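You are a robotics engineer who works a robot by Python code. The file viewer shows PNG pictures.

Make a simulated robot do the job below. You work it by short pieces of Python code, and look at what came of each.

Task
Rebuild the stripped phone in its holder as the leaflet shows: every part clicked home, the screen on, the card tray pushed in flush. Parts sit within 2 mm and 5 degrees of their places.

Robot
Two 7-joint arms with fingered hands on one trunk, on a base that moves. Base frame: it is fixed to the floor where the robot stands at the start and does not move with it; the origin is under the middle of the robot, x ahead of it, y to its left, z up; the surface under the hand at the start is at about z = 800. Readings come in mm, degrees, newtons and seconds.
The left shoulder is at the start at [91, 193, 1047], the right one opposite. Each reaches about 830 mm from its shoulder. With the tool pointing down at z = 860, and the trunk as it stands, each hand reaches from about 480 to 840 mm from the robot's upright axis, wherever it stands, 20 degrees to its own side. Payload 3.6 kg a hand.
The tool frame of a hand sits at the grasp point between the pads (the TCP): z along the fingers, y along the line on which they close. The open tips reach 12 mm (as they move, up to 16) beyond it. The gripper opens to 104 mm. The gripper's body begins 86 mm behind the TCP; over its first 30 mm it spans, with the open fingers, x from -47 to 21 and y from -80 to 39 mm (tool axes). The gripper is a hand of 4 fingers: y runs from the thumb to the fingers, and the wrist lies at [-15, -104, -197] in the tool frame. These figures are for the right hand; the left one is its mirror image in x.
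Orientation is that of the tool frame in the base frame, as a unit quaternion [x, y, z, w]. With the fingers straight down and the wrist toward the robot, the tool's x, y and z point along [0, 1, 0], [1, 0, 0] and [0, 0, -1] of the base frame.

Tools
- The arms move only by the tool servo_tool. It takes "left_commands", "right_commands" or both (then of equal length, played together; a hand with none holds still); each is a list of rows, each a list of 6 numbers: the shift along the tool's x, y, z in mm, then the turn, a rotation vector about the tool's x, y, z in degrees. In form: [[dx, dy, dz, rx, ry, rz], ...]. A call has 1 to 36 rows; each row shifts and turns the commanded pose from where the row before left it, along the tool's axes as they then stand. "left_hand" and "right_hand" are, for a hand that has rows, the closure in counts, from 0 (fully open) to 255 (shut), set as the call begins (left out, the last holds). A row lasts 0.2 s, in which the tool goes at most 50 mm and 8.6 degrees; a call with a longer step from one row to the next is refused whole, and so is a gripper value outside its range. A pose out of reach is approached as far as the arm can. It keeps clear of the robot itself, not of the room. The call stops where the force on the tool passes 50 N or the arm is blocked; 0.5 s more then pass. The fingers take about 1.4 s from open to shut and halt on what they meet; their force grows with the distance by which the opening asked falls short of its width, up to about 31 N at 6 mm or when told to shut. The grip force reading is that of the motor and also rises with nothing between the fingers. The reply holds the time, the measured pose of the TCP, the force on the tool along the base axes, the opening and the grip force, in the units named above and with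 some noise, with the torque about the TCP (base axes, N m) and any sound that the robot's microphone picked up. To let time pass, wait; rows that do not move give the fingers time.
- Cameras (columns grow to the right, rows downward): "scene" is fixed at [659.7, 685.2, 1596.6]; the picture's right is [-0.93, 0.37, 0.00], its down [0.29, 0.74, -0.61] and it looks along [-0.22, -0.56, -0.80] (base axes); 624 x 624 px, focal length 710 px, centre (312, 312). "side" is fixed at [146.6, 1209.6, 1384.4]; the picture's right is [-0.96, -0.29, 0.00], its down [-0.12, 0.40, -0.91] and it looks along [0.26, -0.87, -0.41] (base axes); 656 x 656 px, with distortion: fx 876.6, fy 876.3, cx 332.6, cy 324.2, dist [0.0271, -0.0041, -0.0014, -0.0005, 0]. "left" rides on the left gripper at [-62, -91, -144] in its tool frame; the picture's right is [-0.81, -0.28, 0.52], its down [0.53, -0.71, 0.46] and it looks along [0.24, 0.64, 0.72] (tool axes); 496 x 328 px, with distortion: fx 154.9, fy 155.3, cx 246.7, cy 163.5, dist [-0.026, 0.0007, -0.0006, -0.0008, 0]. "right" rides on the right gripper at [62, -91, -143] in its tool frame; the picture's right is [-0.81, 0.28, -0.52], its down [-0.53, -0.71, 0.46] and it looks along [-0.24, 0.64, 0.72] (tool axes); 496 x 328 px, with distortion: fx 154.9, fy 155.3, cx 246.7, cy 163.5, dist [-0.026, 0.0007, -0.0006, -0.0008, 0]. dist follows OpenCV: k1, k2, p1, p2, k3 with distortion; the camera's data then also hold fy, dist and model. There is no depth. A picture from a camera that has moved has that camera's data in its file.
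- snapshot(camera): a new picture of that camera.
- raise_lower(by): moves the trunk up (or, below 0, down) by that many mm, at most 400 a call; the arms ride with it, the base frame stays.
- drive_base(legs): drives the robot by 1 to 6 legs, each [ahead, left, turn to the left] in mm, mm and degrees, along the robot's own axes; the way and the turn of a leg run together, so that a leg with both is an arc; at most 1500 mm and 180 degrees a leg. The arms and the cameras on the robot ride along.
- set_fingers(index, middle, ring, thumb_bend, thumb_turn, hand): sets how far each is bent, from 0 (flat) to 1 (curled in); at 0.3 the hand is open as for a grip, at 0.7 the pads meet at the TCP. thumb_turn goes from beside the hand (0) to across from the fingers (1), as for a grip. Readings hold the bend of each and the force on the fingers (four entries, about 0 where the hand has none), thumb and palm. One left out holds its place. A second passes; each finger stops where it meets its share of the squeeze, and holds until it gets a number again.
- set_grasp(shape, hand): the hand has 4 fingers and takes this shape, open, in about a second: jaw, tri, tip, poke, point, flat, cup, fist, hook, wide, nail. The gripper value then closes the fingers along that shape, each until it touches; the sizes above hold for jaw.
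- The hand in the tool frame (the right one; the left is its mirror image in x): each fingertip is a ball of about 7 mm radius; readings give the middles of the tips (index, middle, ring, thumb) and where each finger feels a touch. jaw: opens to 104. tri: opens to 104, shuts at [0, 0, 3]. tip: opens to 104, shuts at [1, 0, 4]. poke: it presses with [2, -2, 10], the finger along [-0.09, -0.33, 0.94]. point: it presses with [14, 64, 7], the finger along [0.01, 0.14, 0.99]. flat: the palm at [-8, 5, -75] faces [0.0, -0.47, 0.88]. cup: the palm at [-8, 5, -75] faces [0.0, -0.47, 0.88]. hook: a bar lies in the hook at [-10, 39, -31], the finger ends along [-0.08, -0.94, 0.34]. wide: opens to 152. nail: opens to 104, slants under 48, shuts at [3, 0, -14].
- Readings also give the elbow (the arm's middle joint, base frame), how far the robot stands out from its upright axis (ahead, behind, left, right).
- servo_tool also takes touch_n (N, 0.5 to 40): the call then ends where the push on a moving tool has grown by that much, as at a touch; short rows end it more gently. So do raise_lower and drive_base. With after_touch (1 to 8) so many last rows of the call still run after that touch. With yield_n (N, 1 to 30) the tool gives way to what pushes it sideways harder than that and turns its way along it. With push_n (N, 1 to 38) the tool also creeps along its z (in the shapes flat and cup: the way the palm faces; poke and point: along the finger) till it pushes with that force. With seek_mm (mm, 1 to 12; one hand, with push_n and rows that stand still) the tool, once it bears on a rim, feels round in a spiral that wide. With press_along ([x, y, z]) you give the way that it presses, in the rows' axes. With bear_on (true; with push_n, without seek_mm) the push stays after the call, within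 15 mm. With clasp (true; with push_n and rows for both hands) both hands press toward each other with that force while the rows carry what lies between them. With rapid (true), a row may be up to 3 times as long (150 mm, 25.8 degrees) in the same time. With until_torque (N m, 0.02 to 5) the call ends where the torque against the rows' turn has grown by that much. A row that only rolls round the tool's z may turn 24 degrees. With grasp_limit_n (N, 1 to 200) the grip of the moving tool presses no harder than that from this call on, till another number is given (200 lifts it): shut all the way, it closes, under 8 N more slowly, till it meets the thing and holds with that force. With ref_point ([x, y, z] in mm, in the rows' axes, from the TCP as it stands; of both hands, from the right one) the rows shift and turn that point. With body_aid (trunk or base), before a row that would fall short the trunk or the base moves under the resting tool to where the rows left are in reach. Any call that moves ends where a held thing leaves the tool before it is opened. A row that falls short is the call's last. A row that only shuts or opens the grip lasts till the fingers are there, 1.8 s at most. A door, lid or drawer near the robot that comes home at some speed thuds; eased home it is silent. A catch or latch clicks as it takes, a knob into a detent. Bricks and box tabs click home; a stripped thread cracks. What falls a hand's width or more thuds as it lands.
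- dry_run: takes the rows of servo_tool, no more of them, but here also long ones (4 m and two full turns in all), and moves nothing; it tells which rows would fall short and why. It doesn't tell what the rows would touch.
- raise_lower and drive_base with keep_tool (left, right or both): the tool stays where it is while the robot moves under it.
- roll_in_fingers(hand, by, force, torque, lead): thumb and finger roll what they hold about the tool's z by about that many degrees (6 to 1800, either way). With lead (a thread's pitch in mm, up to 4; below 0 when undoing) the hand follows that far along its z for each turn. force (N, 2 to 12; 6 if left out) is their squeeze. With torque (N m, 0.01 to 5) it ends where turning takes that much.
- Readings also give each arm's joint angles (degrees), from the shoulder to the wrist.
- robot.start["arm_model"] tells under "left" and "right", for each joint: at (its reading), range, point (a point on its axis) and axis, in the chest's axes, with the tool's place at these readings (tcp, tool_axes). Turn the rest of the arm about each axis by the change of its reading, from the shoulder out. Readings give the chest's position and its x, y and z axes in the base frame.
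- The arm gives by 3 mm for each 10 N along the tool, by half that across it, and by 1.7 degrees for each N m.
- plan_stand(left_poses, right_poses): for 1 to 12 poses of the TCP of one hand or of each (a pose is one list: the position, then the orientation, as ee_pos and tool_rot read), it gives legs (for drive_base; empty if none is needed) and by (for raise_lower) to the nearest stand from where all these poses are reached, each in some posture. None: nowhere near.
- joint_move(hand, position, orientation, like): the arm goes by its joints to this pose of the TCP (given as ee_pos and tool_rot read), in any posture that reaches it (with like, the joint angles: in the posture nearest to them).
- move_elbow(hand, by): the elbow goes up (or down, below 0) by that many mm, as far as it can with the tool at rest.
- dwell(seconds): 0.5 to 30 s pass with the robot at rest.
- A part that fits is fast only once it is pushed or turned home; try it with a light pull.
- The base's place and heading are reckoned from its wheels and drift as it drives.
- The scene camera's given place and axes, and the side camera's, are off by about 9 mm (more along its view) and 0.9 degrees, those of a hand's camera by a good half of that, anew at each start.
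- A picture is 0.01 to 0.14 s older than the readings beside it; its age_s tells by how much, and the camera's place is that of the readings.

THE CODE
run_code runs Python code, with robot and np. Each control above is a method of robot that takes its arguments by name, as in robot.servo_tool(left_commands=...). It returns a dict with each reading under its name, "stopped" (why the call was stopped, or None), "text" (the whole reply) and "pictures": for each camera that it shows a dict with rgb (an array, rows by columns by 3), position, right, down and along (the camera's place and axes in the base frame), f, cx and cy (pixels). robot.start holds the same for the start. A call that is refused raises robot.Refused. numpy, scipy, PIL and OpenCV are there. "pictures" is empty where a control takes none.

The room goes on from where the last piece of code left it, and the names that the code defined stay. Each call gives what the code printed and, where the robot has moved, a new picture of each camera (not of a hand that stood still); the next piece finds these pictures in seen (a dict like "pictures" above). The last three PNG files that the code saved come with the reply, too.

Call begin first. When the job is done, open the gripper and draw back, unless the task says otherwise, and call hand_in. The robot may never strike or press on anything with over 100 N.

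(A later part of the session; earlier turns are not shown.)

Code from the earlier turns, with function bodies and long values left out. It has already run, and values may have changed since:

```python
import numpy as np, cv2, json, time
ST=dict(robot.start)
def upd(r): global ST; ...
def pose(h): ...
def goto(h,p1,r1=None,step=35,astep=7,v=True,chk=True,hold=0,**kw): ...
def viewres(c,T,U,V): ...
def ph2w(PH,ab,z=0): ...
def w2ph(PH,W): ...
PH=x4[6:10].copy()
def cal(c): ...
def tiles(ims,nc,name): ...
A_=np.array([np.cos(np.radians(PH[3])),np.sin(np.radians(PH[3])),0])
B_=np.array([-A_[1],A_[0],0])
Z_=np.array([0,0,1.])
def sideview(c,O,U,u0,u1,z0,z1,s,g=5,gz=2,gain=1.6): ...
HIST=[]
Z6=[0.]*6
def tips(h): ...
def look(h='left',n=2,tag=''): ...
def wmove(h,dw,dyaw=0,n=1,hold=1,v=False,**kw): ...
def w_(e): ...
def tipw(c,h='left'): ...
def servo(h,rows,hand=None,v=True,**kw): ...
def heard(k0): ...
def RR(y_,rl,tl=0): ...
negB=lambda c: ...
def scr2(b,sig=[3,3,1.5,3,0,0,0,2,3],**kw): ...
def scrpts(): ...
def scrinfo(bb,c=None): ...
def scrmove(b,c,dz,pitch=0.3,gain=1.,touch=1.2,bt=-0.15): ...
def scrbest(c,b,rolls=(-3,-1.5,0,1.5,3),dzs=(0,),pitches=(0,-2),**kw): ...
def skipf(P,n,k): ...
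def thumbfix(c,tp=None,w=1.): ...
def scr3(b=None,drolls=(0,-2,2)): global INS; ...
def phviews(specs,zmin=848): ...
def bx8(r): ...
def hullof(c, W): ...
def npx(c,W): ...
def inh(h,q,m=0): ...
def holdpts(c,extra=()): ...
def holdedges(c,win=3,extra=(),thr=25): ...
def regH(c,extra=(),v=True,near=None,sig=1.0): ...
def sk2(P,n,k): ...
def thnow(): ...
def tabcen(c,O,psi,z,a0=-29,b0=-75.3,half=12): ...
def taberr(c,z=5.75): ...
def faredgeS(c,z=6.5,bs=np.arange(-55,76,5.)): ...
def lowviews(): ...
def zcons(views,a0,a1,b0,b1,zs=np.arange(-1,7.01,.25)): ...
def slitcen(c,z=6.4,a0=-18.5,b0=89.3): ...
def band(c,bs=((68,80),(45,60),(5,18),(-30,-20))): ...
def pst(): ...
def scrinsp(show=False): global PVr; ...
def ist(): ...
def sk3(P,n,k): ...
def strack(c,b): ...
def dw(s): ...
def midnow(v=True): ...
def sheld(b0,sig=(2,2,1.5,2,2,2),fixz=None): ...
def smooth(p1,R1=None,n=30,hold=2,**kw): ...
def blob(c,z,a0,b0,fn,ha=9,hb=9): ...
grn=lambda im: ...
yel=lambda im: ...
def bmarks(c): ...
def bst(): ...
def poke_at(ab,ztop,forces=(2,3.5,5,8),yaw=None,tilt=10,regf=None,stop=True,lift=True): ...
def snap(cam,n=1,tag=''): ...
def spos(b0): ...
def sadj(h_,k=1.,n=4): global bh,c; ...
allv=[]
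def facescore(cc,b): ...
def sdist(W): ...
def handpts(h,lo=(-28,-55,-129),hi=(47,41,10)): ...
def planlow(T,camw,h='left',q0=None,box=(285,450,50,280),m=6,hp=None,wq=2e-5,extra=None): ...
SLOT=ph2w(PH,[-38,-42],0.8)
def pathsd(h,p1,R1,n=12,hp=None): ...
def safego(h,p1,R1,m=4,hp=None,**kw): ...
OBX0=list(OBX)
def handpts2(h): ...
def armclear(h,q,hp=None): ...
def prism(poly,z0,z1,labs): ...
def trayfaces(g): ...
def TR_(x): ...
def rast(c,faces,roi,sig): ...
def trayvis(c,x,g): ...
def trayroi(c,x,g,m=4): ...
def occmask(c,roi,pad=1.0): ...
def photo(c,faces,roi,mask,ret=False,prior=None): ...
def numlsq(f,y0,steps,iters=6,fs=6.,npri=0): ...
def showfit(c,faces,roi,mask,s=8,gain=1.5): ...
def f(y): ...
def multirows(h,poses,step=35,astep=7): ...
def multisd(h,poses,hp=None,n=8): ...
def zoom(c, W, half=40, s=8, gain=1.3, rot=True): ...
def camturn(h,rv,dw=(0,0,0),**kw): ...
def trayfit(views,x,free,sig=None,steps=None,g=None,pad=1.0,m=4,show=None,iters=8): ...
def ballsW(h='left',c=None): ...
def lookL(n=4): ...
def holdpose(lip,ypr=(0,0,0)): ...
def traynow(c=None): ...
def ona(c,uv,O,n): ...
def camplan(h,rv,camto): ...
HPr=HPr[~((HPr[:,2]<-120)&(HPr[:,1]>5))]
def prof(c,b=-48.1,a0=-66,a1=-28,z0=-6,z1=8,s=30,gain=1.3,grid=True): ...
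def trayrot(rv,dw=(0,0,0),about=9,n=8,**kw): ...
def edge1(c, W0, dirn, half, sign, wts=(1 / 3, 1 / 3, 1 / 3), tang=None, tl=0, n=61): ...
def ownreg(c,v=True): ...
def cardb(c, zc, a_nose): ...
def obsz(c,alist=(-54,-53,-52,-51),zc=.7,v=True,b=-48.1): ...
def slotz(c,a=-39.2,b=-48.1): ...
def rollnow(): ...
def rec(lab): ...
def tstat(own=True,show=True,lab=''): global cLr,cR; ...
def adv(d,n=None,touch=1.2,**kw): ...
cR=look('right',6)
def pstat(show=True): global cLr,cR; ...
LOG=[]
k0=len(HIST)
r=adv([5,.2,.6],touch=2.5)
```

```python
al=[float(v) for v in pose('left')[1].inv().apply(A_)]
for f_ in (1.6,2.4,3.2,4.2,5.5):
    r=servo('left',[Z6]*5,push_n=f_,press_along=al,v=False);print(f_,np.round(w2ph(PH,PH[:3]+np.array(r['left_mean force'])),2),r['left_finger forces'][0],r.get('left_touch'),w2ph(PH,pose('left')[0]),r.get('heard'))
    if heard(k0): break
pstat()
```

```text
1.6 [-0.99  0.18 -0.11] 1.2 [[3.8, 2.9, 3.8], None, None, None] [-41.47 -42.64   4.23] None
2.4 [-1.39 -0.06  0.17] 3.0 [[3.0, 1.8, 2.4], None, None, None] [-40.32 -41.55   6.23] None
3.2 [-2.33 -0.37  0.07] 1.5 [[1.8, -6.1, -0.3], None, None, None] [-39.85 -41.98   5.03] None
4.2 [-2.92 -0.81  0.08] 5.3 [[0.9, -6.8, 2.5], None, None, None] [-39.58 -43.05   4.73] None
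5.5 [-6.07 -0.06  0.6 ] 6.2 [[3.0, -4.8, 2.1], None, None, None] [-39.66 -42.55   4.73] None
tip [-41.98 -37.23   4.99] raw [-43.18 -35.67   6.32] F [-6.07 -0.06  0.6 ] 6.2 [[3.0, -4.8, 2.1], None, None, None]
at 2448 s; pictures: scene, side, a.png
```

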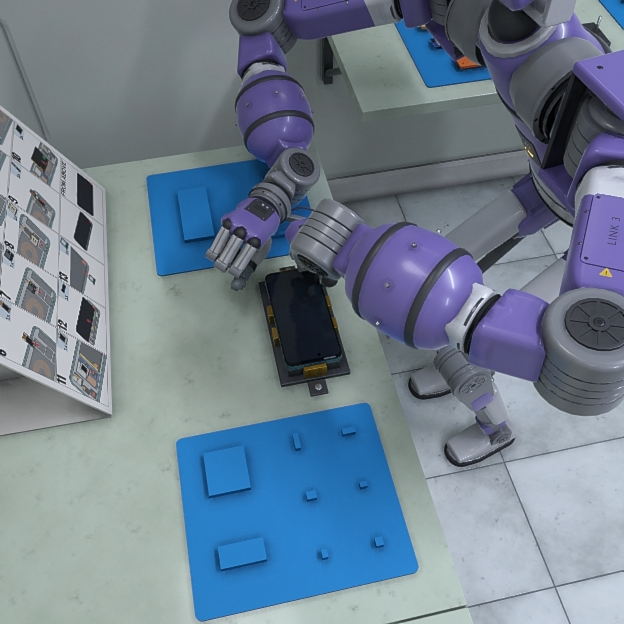

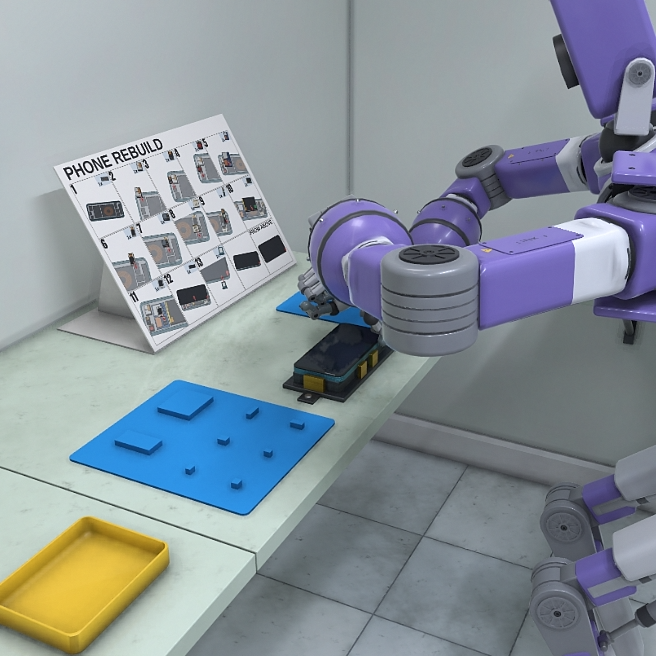

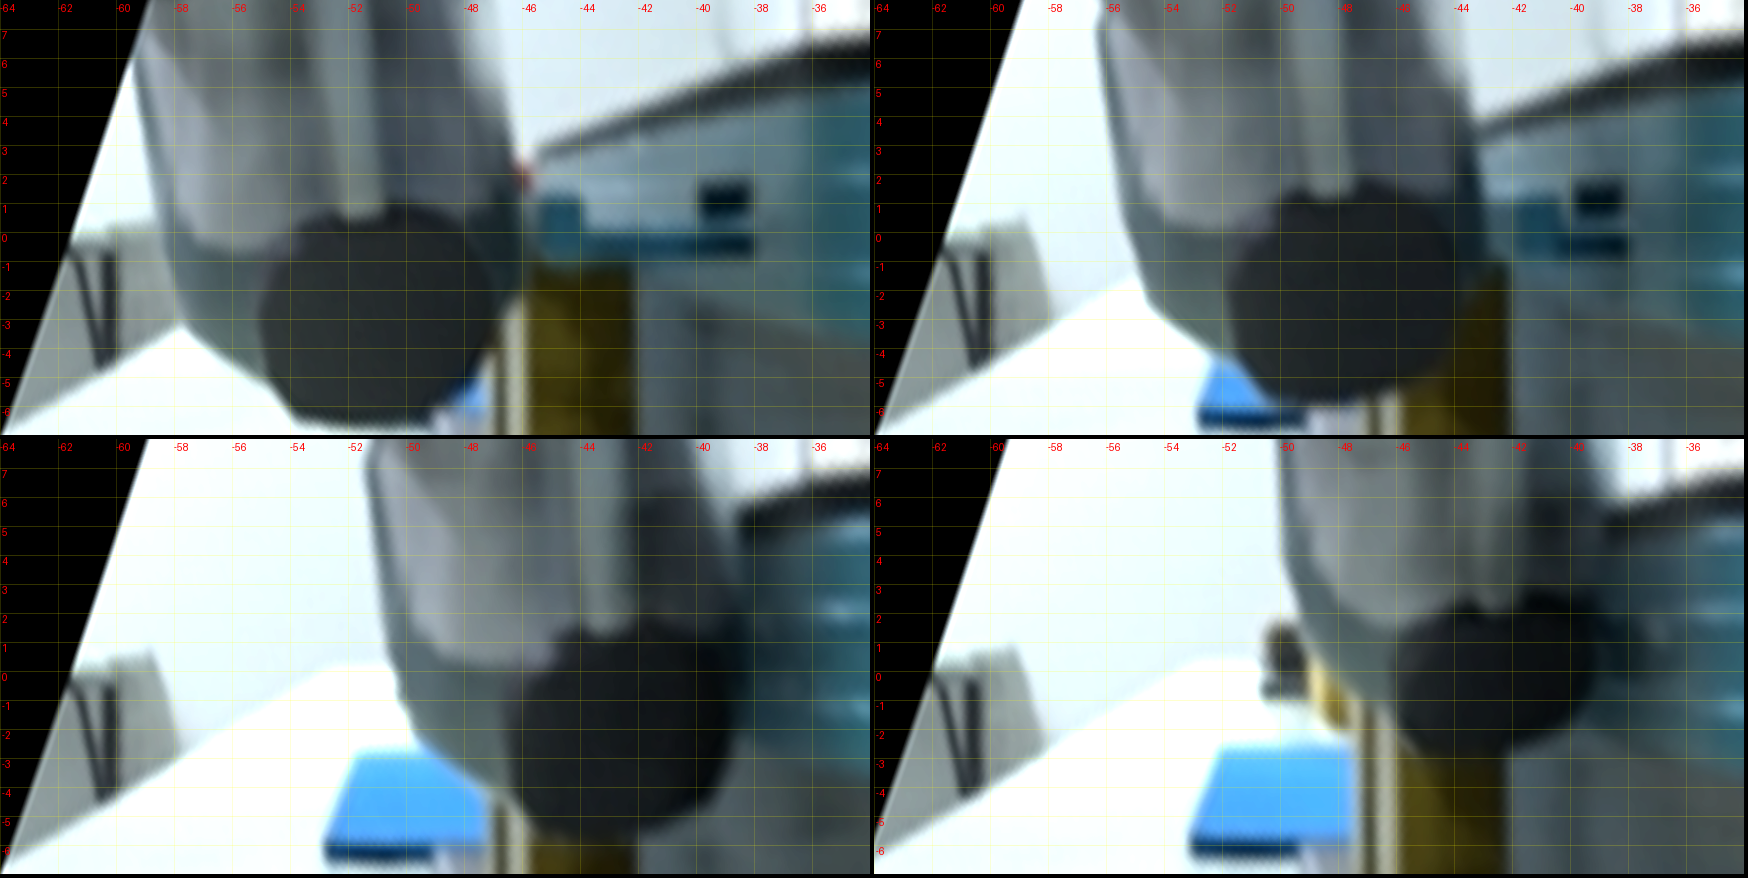

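```python
r=wmove('left',w_([-4,0,0]),n=8,hold=1);r=wmove('left',w_([-9,0,0]),n=4,hold=3);pstat();print(heard(k0),tips('left'))
tiles([prof(cR,a0=-50,a1=-30,z0=-4,z1=8,s=60,gain=2.0)],1,'b.png')
```

```text
tip [-52.59 -43.3    1.6 ] raw [-52.04 -42.54   1.92] F [ 0.07 -0.2  -0.06] 0.1 None
[] idx [-2.3 -0.2  3.2] th [ -6.1  -2.6 -41.8] ff [0.1, 0.1, 0.0, 0.0, 0.1, 0.1]
at 2451 s; pictures: scene, left, side, a.png, b.png
```

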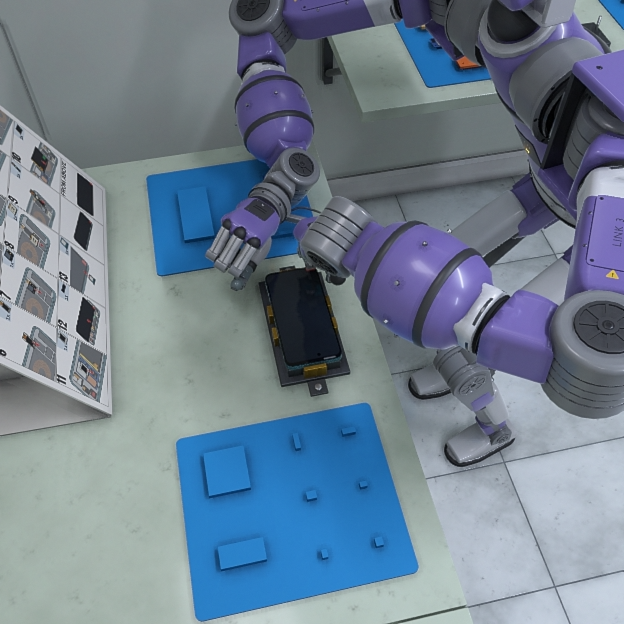

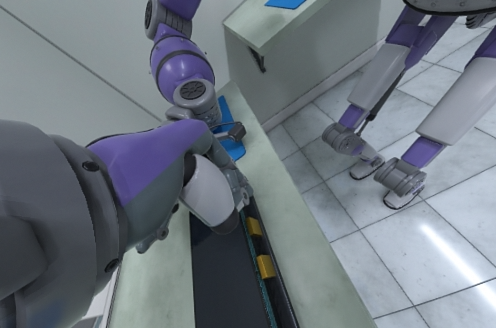

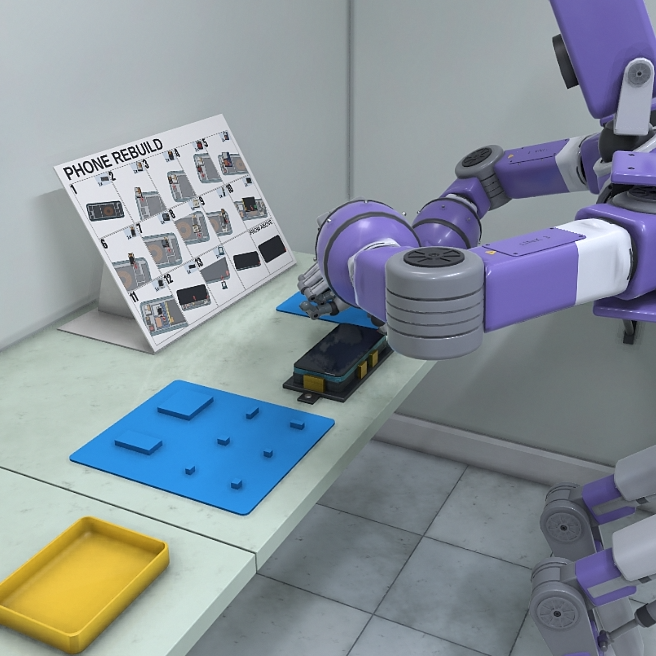

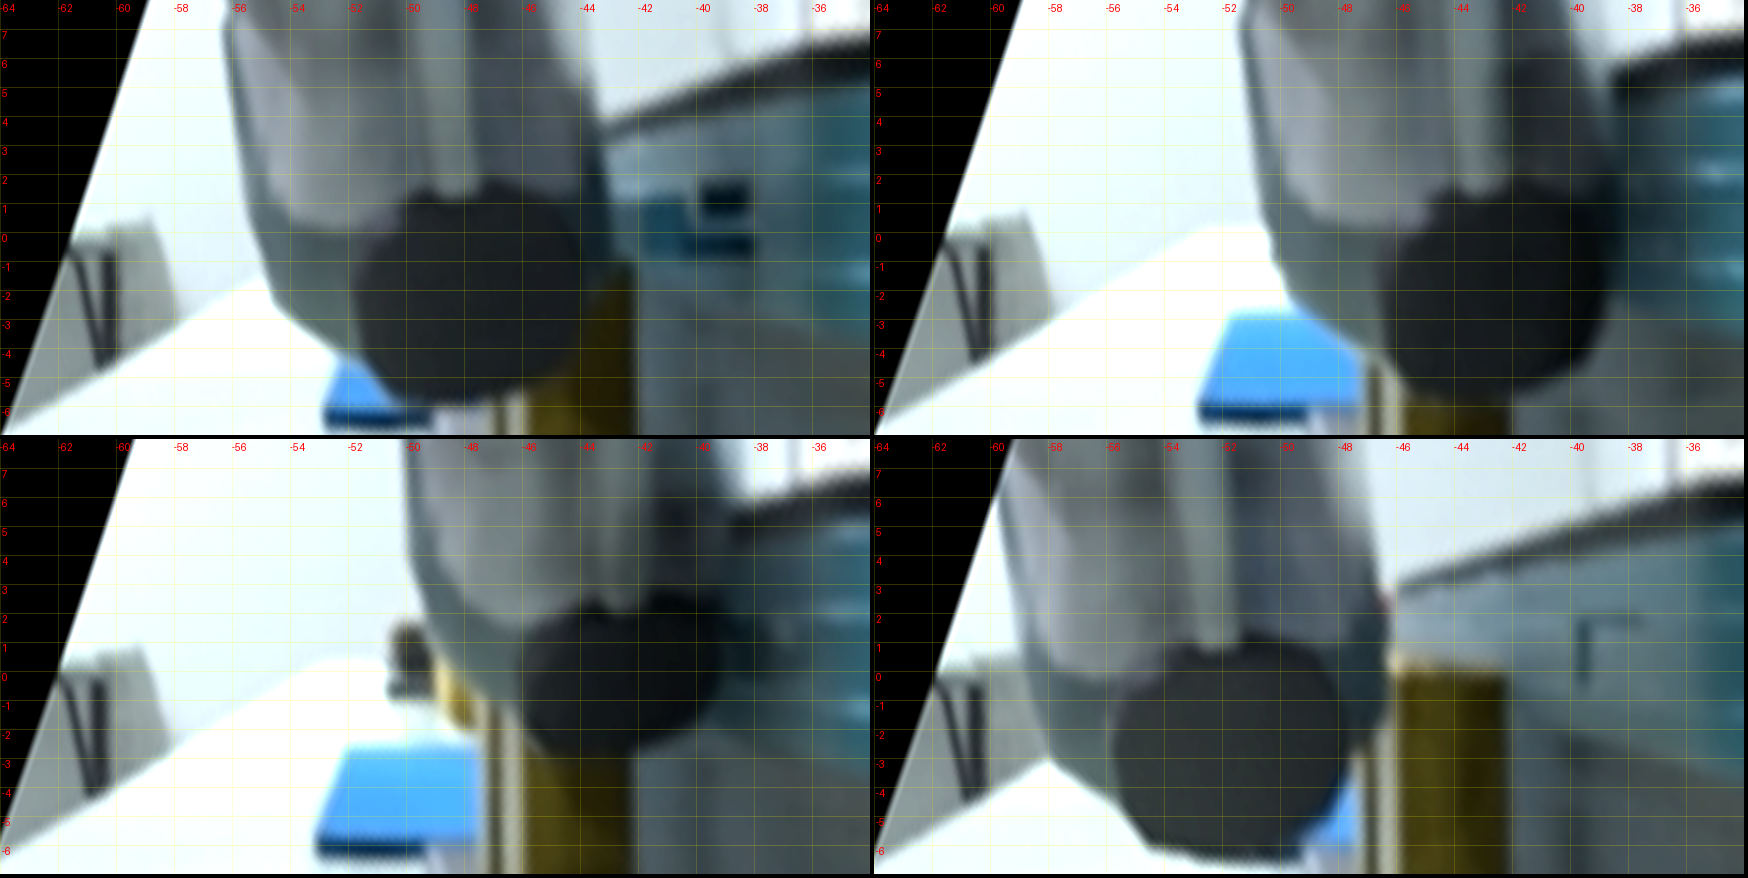

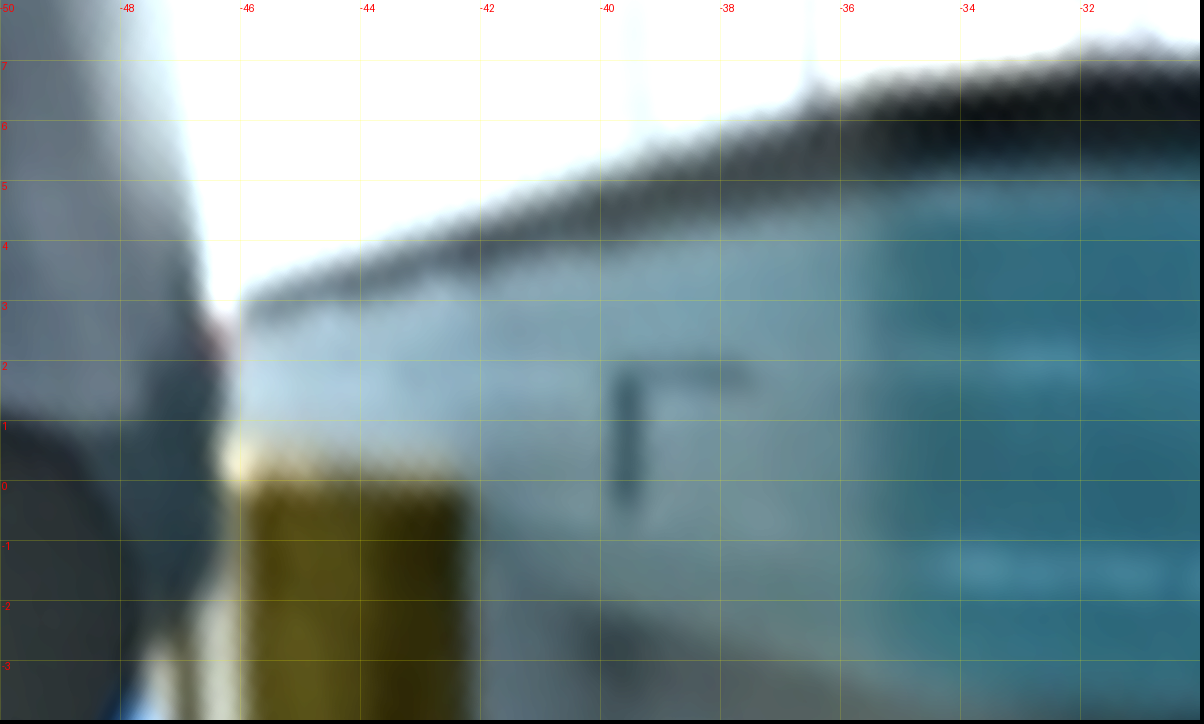

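```python
r=wmove('left',w_([-6,0,25]),n=4,hold=0);p,R=pose('left');r=goto('left',p+w_([0,70,60]),R,step=20,hold=1,v=False)
cR0=look('right',8);tiles([prof(cR0,a0=-50,a1=-30,z0=-4,z1=8,s=60,gain=1.7)],1,'b.png')
OBX=OBX0+[(np.array([-75,-68,-10.]),np.array([72,10,130.])),(np.array([-125,-130,110.]),np.array([-20,20,260.]))]
OB5=[]
for cam in ((-56,-128,2),(-62,-125,2),(-54,-145,2)):
    print(cam,end=' ');OB5.append(planlow(SLOT+w_([-6,0,0]),ph2w(PH,cam[:2],cam[2]),h='right',box=(30,215,30,298),hp=HPr,m=5))
print([(x[4]['time'],x[4]['heard']) for x in HIST if 'heard' in x[4]])
```

```text
(-56, -128, 2) cost 4.23 tcp [114. -68.  19.] cam [ -54. -133.   20.] uv [11. 98.] cl 2.9 q [ 99.  38. -98. 116. -42. -52. 103.] wrist [388. -86. 870.] elb [ 326. -360.  940.] gap 95.0
(-62, -125, 2) cost 4.51 tcp [113. -70.  19.] cam [ -58. -128.   20.] uv [  9. 105.] cl 2.6 q [ 98.  37. -97. 116. -41. -55. 103.] wrist [383. -81. 868.] elb [ 326. -357.  934.] gap 95.0
(-54, -145, 2) cost 2.98 tcp [122. -76.  23.] cam [ -45. -147.   15.] uv [21. 33.] cl 3.1 q [ 105.   39. -102.  116.  -41.  -50.   98.] wrist [397. -98. 878.] elb [ 331. -367.  961.] gap 95.0
[(232.0, 'snap'), (334.3, 'snap'), (426.0, 'snap'), (524.5, 'snap'), (596.1, 'snap'), (660.1, 'snap'), (780.8, 'snap'), (941.3, 'snap'), (1075.9, 'snap'), (1615.4, 'snap'), (1859.6, 'snap'), (1860.5, 'pop'), (1971.3, 'snap'), (1977.3, 'pop'), (1978.4, 'pop'), (2079.3, 'snap'), (2285.1, 'snap')]
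at 2454 s; pictures: scene, left, side, b.png
```

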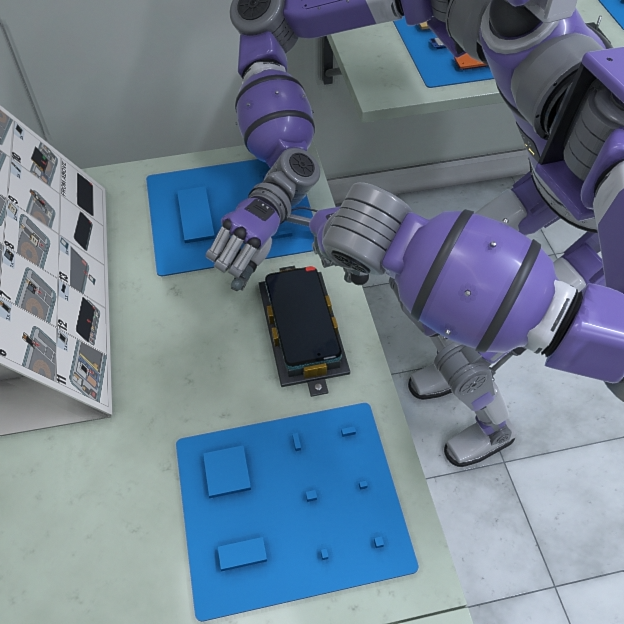

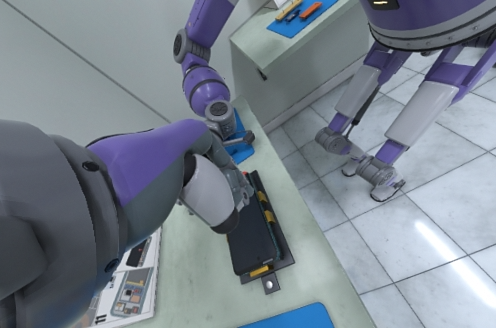

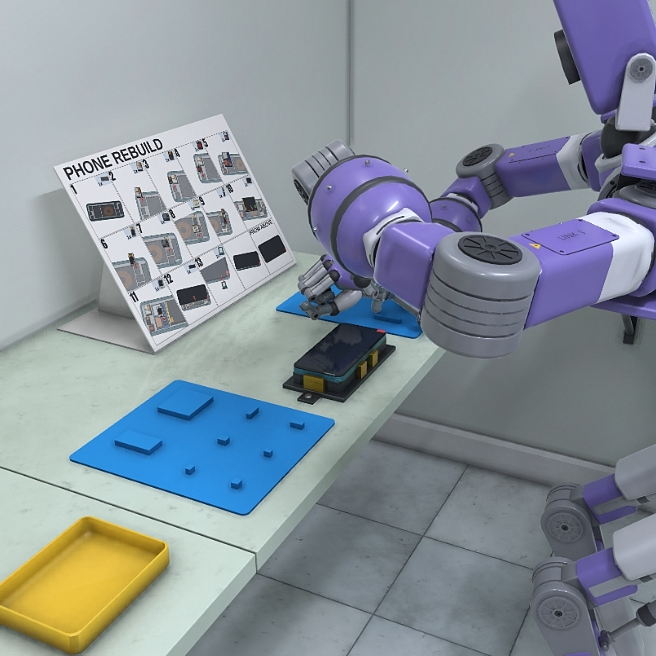

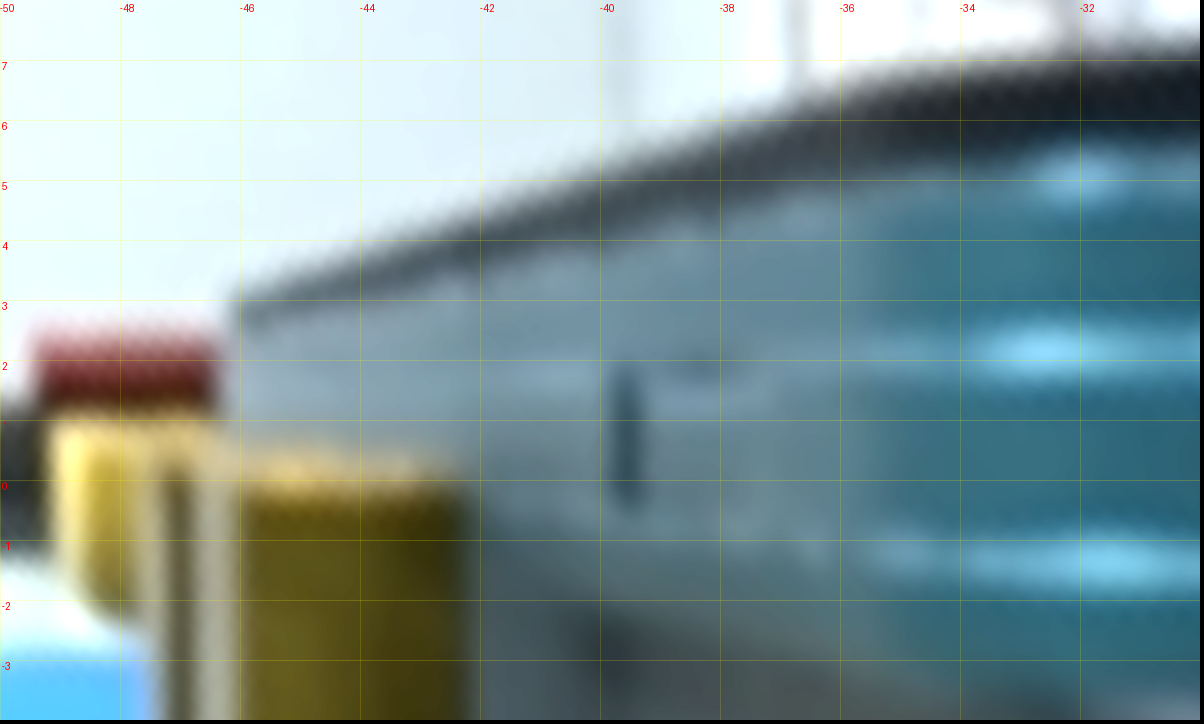

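```python
for x in HIST[k0:]:
    r=x[4]
    if x[0]=='left': print(r['time'],x[3].get('push_n'),'gf',r.get('left_grasp_force'),'w',r.get('left_width'),'bend',r.get('left_bend')[0],'tip',r['left_fingertips'][0],'ff',r['left_finger forces'][0],r.get('left_touch',[None])[0])
print([ (x[4]['time'],x[3].get('push_n'),x[4].get('left_grasp_force'),x[4]['left_fingertips'][0]) for x in HIST if 2280<x[4].get('time',0)<2292])
```

```text
2429.4 None gf 0.0 w 0.0 bend 0.71 tip [-1.9, 0.0, 3.3] ff 0.0 None
2433.0 None gf 0.0 w 0.0 bend 0.71 tip [-1.9, 0.0, 3.3] ff 0.0 None
2436.6 None gf 0.0 w 0.0 bend 0.71 tip [-1.9, 0.0, 3.3] ff 0.0 None
2440.8 None gf 0.1 w 0.0 bend 0.71 tip [-1.9, 0.0, 3.3] ff 0.9 [4.6, 0.4, 3.3]
2442.3 1.6 gf 0.0 w 0.0 bend 0.7 tip [-1.6, 2.9, 4.1] ff 1.2 [3.8, 2.9, 3.8]
2443.6 2.4 gf 0.1 w 0.0 bend 0.71 tip [-1.6, 0.9, 3.1] ff 3.0 [3.0, 1.8, 2.4]
2445.0 3.2 gf 0.0 w 0.0 bend 0.74 tip [-4.1, -5.7, 0.6] ff 1.5 [1.8, -6.1, -0.3]
2446.4 4.2 gf 0.1 w 0.0 bend 0.74 tip [-4.1, -7.3, -2.1] ff 5.3 [0.9, -6.8, 2.5]
2447.6 5.5 gf 0.0 w 0.0 bend 0.74 tip [-3.5, -6.9, -1.6] ff 6.2 [3.0, -4.8, 2.1]
2449.9 None gf 0.1 w 0.0 bend 0.71 tip [-3.3, -1.2, 2.6] ff 1.1 [2.9, -1.3, 3.5]
2451.4 None gf 0.0 w 0.0 bend 0.71 tip [-2.3, -0.2, 3.2] ff 0.1 None
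2452.6 None gf 0.0 w 0.0 bend 0.71 tip [-2.3, -0.2, 3.2] ff 0.0 None
2454.0 None gf 0.0 w 0.0 bend 0.71 tip [-2.3, -0.2, 3.2] ff 0.0 None
[(2281.0, None, 0.1, [-1.5, 0.1, 2.1]), (2282.1, 1.5, 0.1, [-1.8, 1.2, 3.5]), (2283.6, 2.2, 0.0, [-2.0, 0.4, 3.4]), (2285.1, 3, 0.2, [-2.5, -0.6, 1.9]), (2286.5, 4.5, 0.1, [-2.2, 2.5, 2.7]), (2287.8, 6, 0.1, [-2.0, 0.4, 2.6]), (2290.3, None, 0.1, [-2.0, 0.4, 2.6]), (2291.4, None, 0.2, [-2.0, 0.4, 2.6])]
at 2454 s; pictures: none, as the robot has not moved
```

```python
OBX=OBX0+[(np.array([-70,-55,-10.]),np.array([74,-28,80.])),(np.array([-80,-66,40.]),np.array([45,10,130.])),(np.array([-125,-130,110.]),np.array([-20,20,260.]))]
OB5=[]
for cam in ((-56,-130,3),(-66,-128,3),(-54,-145,4)):
    print(cam,end=' ');OB5.append(planlow(SLOT+w_([-6,0,0]),ph2w(PH,cam[:2],cam[2]),h='right',box=(45,215,30,298),hp=HPr,m=5))
Tf=ph2w(PH,[38,-30],1);sc_=[]
for j,(k,i,cc) in enumerate(allv):
    if k!='VIEWS' or cc.get('cam')!='left' or w2ph(PH,cc['position'])[0]<55: continue
    uv,s=viewres(cc,Tf,B_,Z_)
    if 255<uv[0]<490 and 5<uv[1]<322: sc_.append((s[1],j))
sc_=sorted(sc_)[::-1][:3];print(sc_)
tiles([sideview(cal(allv[j][2]),ph2w(PH,[38,0]),B_,-75,100,-12,12,10,g=10,gz=4) for s,j in sc_] or [np.zeros((9,9,3),np.uint8)],1,'a.png')
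```

```text
(-56, -130, 3) cost 0.08 tcp [112. -78.  27.] cam [ -58. -133.    4.] uv [55. 40.] cl 4.9 q [ 100.   37. -101.  117.  -46.  -59.   94.] wrist [374. -81. 864.] elb [ 329. -357.  941.] gap 95.0
(-66, -128, 3) cost 0.02 tcp [108. -82.  27.] cam [ -65. -128.    4.] uv [58. 53.] cl 5.0 q [  99.   36. -101.  119.  -46.  -64.   94.] wrist [365. -76. 862.] elb [ 329. -353.  935.] gap 95.0
(-54, -145, 4) cost 0.04 tcp [113. -75.  27.] cam [ -52. -145.    6.] uv [65. 41.] cl 4.9 q [101.  39. -99. 117. -47. -51.  95.] wrist [386. -94. 870.] elb [ 325. -366.  946.] gap 95.0
[(np.float64(0.6496518111440539), 432), (np.float64(0.49118913291418875), 449), (np.float64(0.49118913291418875), 448)]
at 2454 s; pictures: a.png
```

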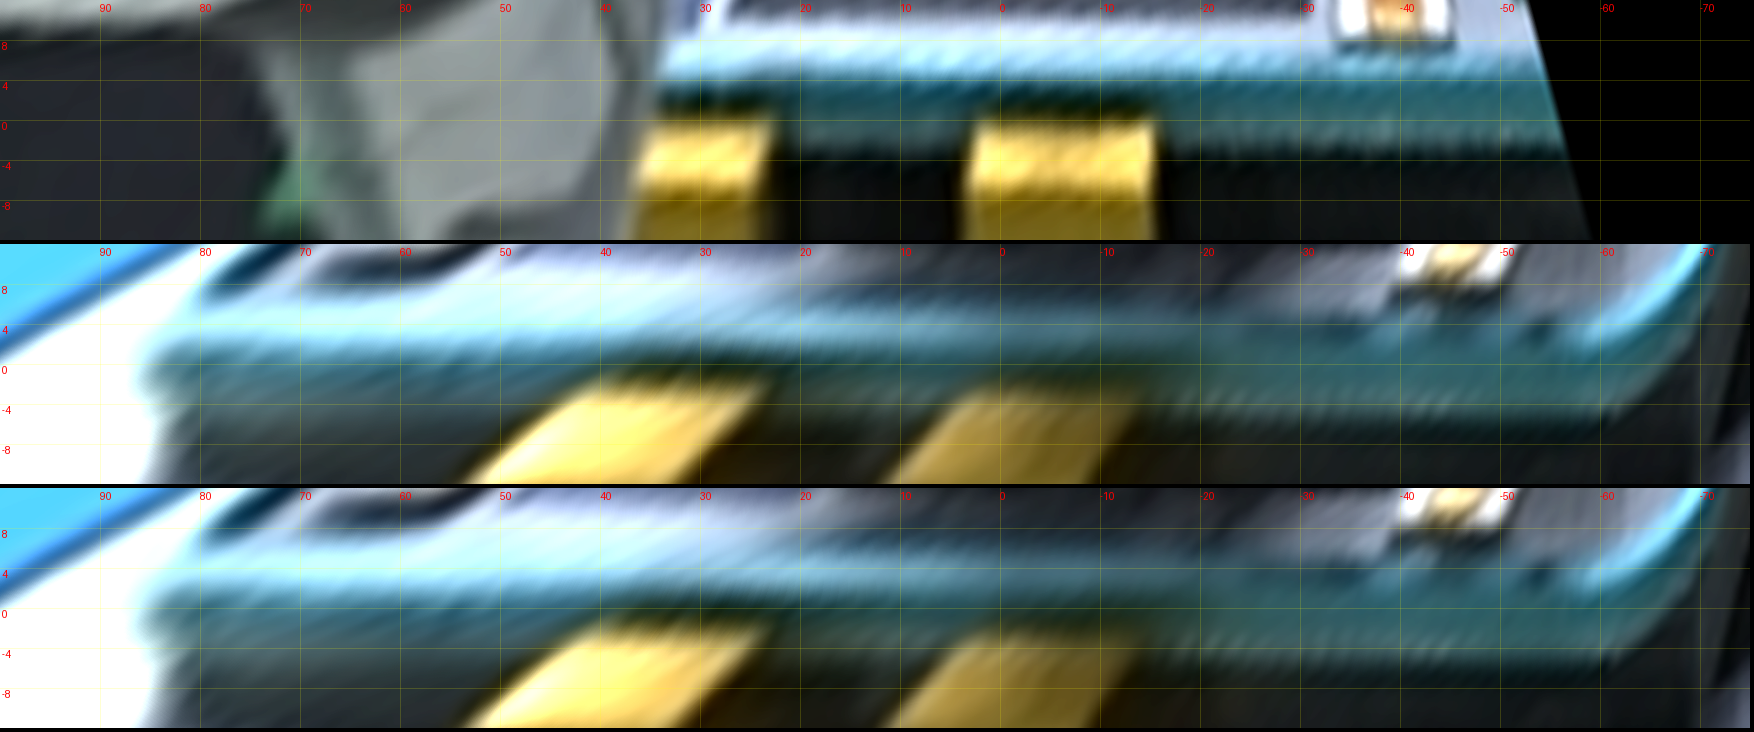

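```python
pO,RO,_=OB5[2];pO=pO+w_([0,-2,0])
multisd('right',[(pO,RO)],HPr);r=goto('right',pO,RO,step=5,astep=2,hold=2,touch_n=4,v=False)
print('right tips',w2ph(PH,pose('right')[0]+pose('right')[1].apply(ST['right_fingertips'])).round())
p,R=pose('left');Rk=RR(PH[3],0,-0.6)
goto('left',ph2w(PH,[0,20],95),RR(-50,0,0),step=20,v=False);goto('left',ph2w(PH,[0,-10],80),Rk,step=20,hold=1,v=False)
r=upd(robot.set_grasp(shape='tip',hand='left'));servo('left',[Z6],hand=70,v=False);servo('left',[Z6],hand=40,v=False);print(tips('left'))
r=goto('left',ph2w(PH,[1.2,-41.8],45),Rk,step=10,hold=2)
cR=look('right',4);print(w2ph(PH,cR['position']))
```

```text
min hand/cam/arm [-9.7  7.4 -0.8] ikerr 0.0 q [ 105.   39. -105.  117.  -47.  -53.   98.]
right tips [[  65. -103.   50.]
 [  75. -114.   53.]
 [  81. -129.   58.]
 [  91.  -64.   46.]]
idx [-0.5 50.8  3.7] th [  0.1 -52.    2.7] ff [0.0, 0.0, 0.0, 0.0, 0.0, 0.0]
t=2464.5 pos=[459.9, 84.7, 870.1] F=[0.1, -0.6, 0.0] w=86.4 gf=0.1 meanF=[0.4, -0.17, -0.17]
[ -53.02 -142.13    5.85]
at 2465 s; pictures: scene, right, left, side
```

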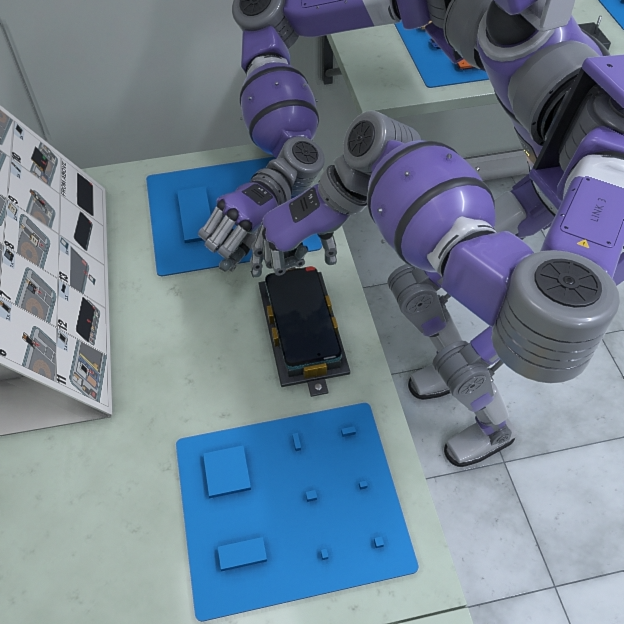

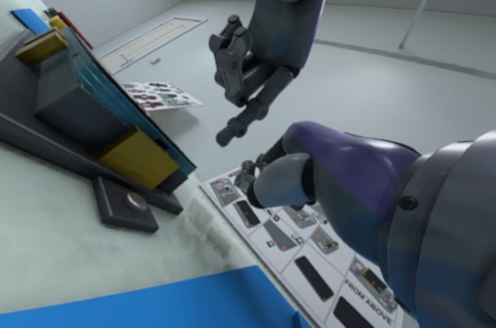

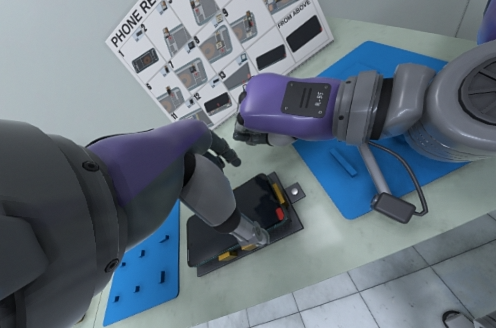

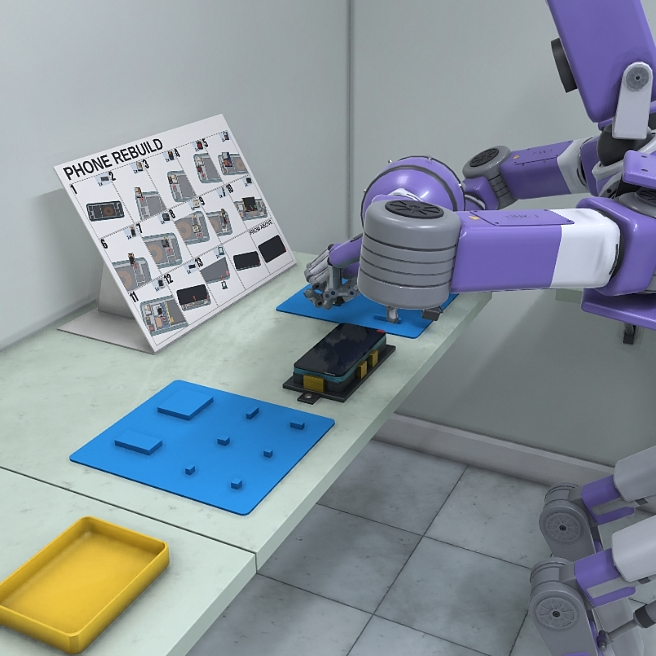

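```python
k0=len(HIST)
r=goto('left',ph2w(PH,[1.2,-41.8],5),Rk,step=4,hold=2,touch_n=2)
def tst():
    global cR
    cR=look('right',6);t,c=thnow();print('  idx',w2ph(PH,tipw(c)),tips('left'),ST.get('left_touch'))
    LOG.append(prof(cR,b=-42,a0=-64,a1=-32,z0=-10,z1=10,s=27,gain=1.5));tiles(LOG[-4:],2,'a.png');return t
LOG=[];t=tst()
```

```text
t=2467.1 pos=[462.2, 86.8, 832.8] F=[-0.2, 0.2, -0.4] w=86.4 gf=0.2 meanF=[0.44, 0.17, -0.12]
regH n 107 clamp 6 shift [ 0.96  0.24 -0.7 ] med 0.06
thumb [-49.8  -41.29   2.7 ] raw [-50.56 -41.4    3.99]
  idx [ 53.   -42.3    2.57] idx [-0.5 50.8  3.7] th [  0.1 -52.    2.7] ff [0.1, 0.0, 0.0, 0.0, 0.0, 0.0] None
at 2467 s; pictures: scene, left, side, a.png
```

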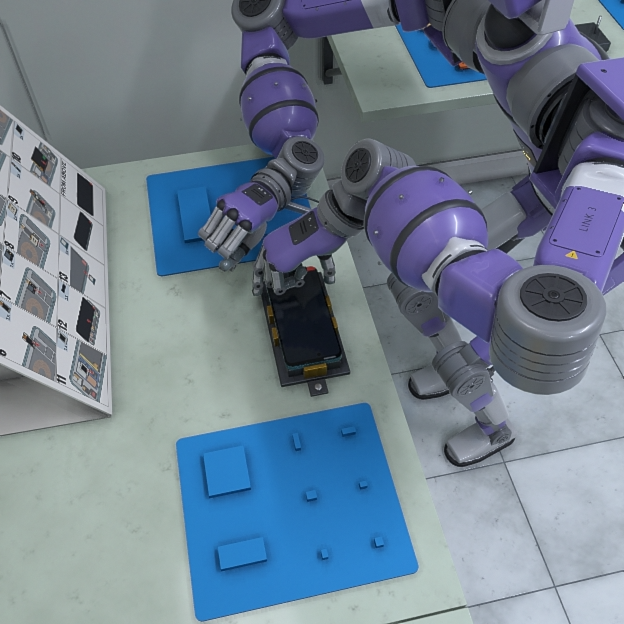

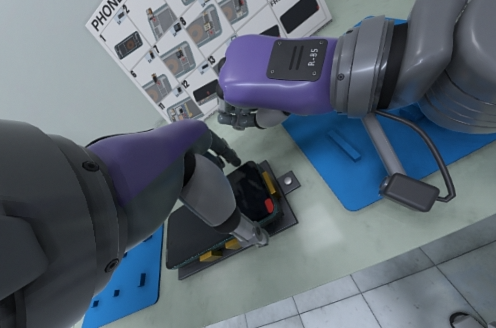

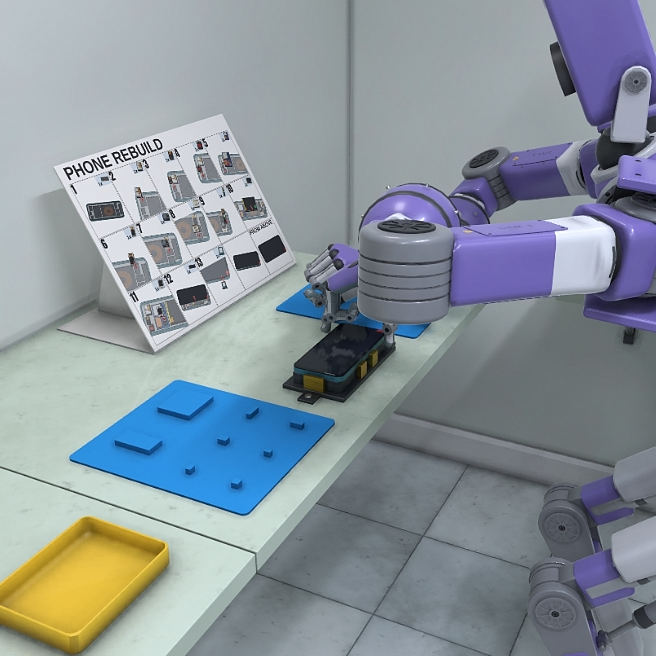

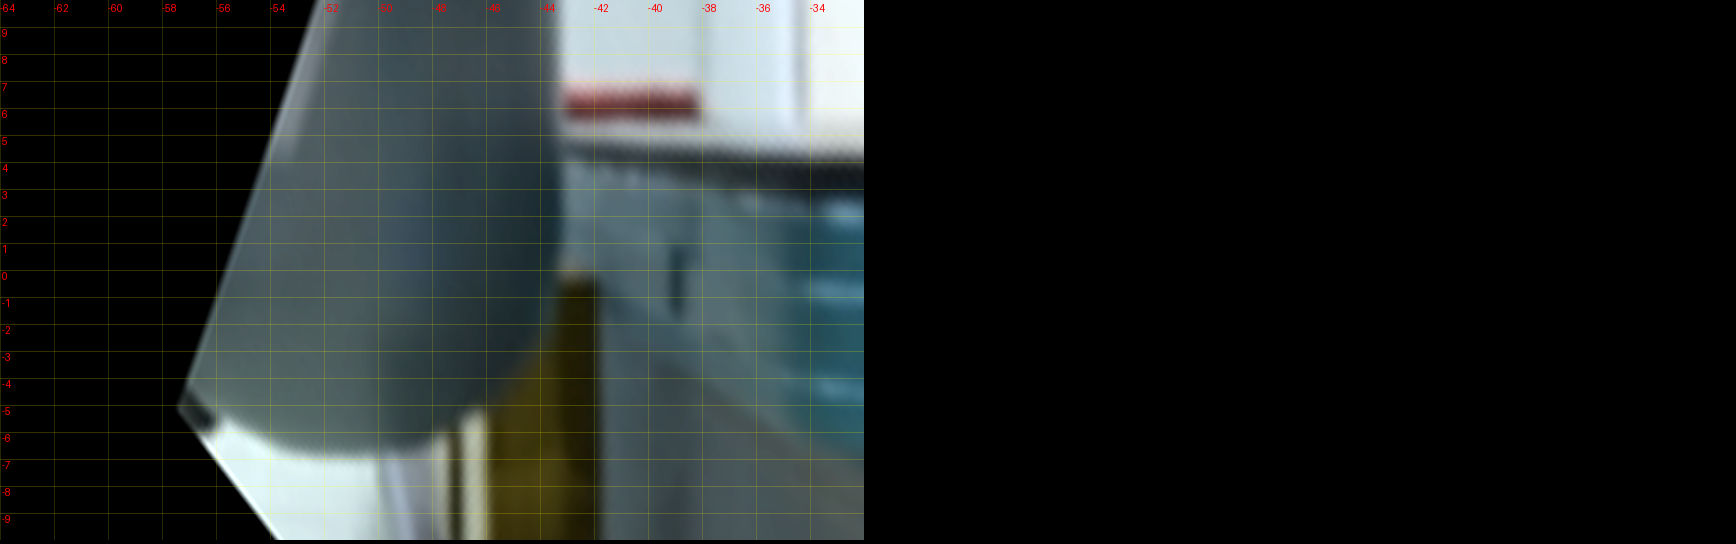

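```python
p,R=pose('left');th=np.array(ST['left_fingertips'][3]);C=p+R.apply(th);R1=RR(PH[3],0,-13)
p1=C+w_([1.5,-.4,-2.0])-R1.apply(th)
r=smooth(p1,R1,n=12,hold=3,touch_n=2);t=tst();print(ST['left_joint angles'])
```

```text
t=2470.3 pos=[463.8, 85.6, 841.4] F=[0.1, -0.7, -0.2] w=86.4 gf=0.0 meanF=[-0.05, 0.09, -0.05]
regH n 112 clamp 6 shift [ 0.59  0.76 -0.95] med 0.07
thumb [-46.14 -42.34   0.09] raw [-46.96 -42.51   1.72]
  idx [ 54.39 -43.01  21.59] idx [-0.5 50.8  3.7] th [  0.1 -52.    2.7] ff [0.0, 0.1, 0.0, 0.1, 0.0, 0.0] None
[129.1, 49.2, -101.9, 143.7, 33.7, -81.9, 92.8]
at 2470 s; pictures: scene, left, side, a.png
```

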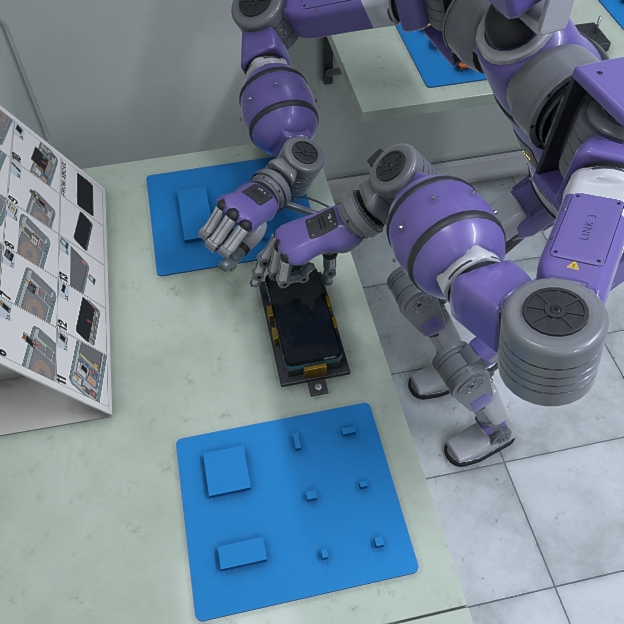

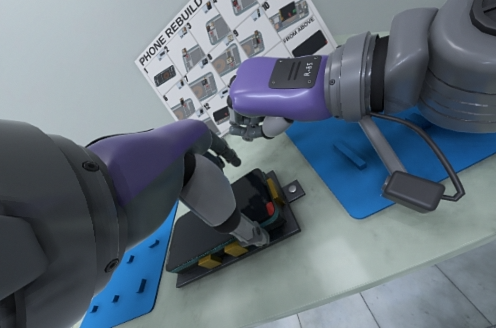

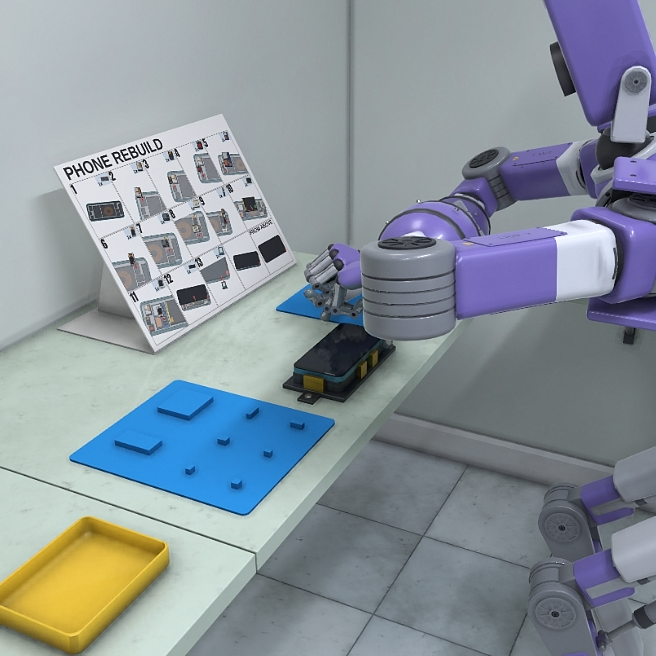

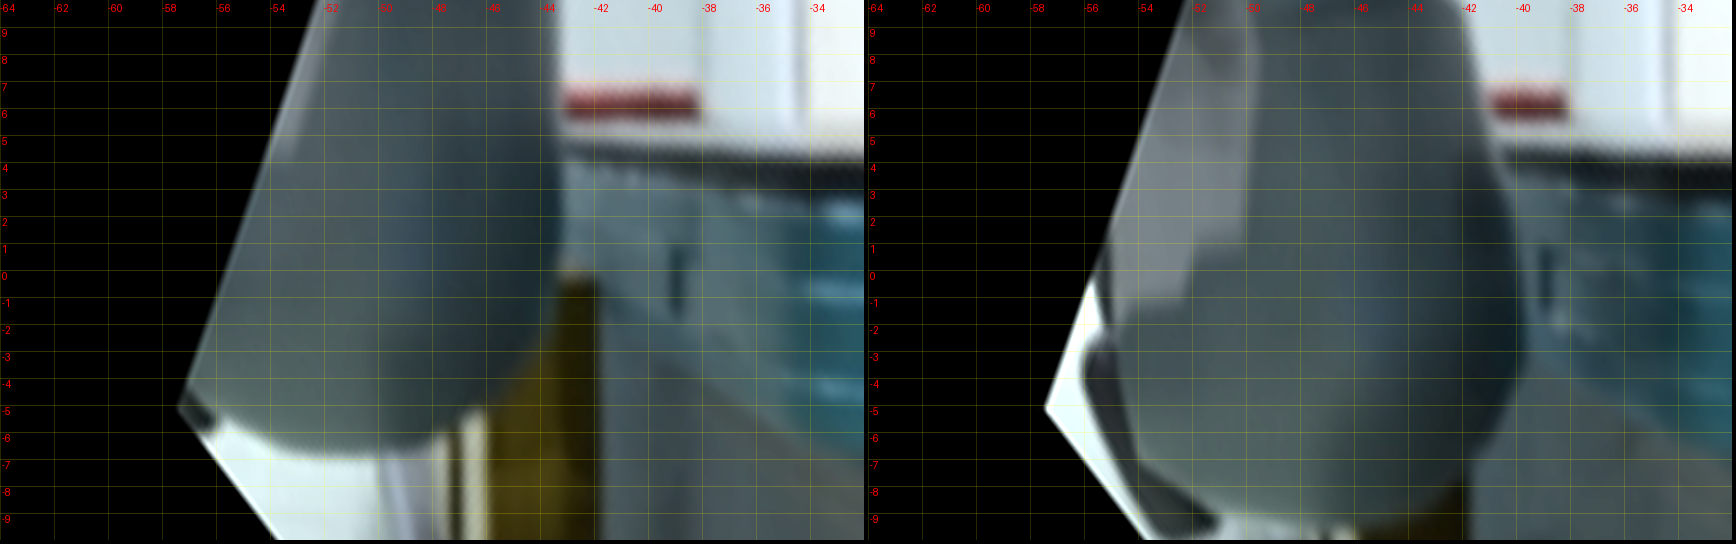

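```python
r=adv([0.6,.3,1.3],n=4,touch=1.5);t=tst()
al=[float(v) for v in pose('left')[1].inv().apply(A_)]
def pushlip(fs):
    for f_ in fs:
        r=servo('left',[Z6]*5,push_n=f_,press_along=al,v=False);print(f_,np.round(w2ph(PH,PH[:3]+np.array(r['left_mean force'])),2),r['left_finger forces'][4],r.get('left_touch',[None]*4)[3],r['left_fingertips'][3],w2ph(PH,pose('left')[0]),r.get('heard'))
        if heard(k0): break
pushlip((1.5,2.5));t=tst()
```

```text
moved [-0.64  0.2   0.5 ] F [-0.4 -0.1  0.1]
regH n 113 clamp 6 shift [ 1.76  0.19 -0.98] med 0.06
thumb [-46.02 -42.21   1.08] raw [-47.6  -42.31   2.22]
  idx [ 54.51 -42.89  22.58] idx [-0.5 50.8  3.7] th [  0.1 -52.    2.7] ff [0.0, 0.0, 0.0, 0.0, 0.1, 0.0] None
1.5 [ 0.2  -0.34  0.12] 0.2 None [0.1, -52.0, 2.7] [  4.   -42.01  17.23] None
2.5 [-0.84  0.14 -0.04] 1.6 [0.4, -45.4, 3.4] [0.1, -52.6, 3.0] [  7.13 -43.23  16.83] None
regH n 116 clamp 6 shift [ 0.66  0.43 -0.95] med 0.06
thumb [-42.52 -42.24   1.6 ] raw [-43.54 -43.1    2.4 ]
  idx [ 58.53 -42.91  23.53] idx [-0.5 50.8  3.7] th [  0.1 -52.6   3. ] ff [0.0, 0.1, 0.0, 0.1, 1.6, 0.0] [None, None, None, [0.4, -45.4, 3.4]]
at 2475 s; pictures: scene, left, side, a.png
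```

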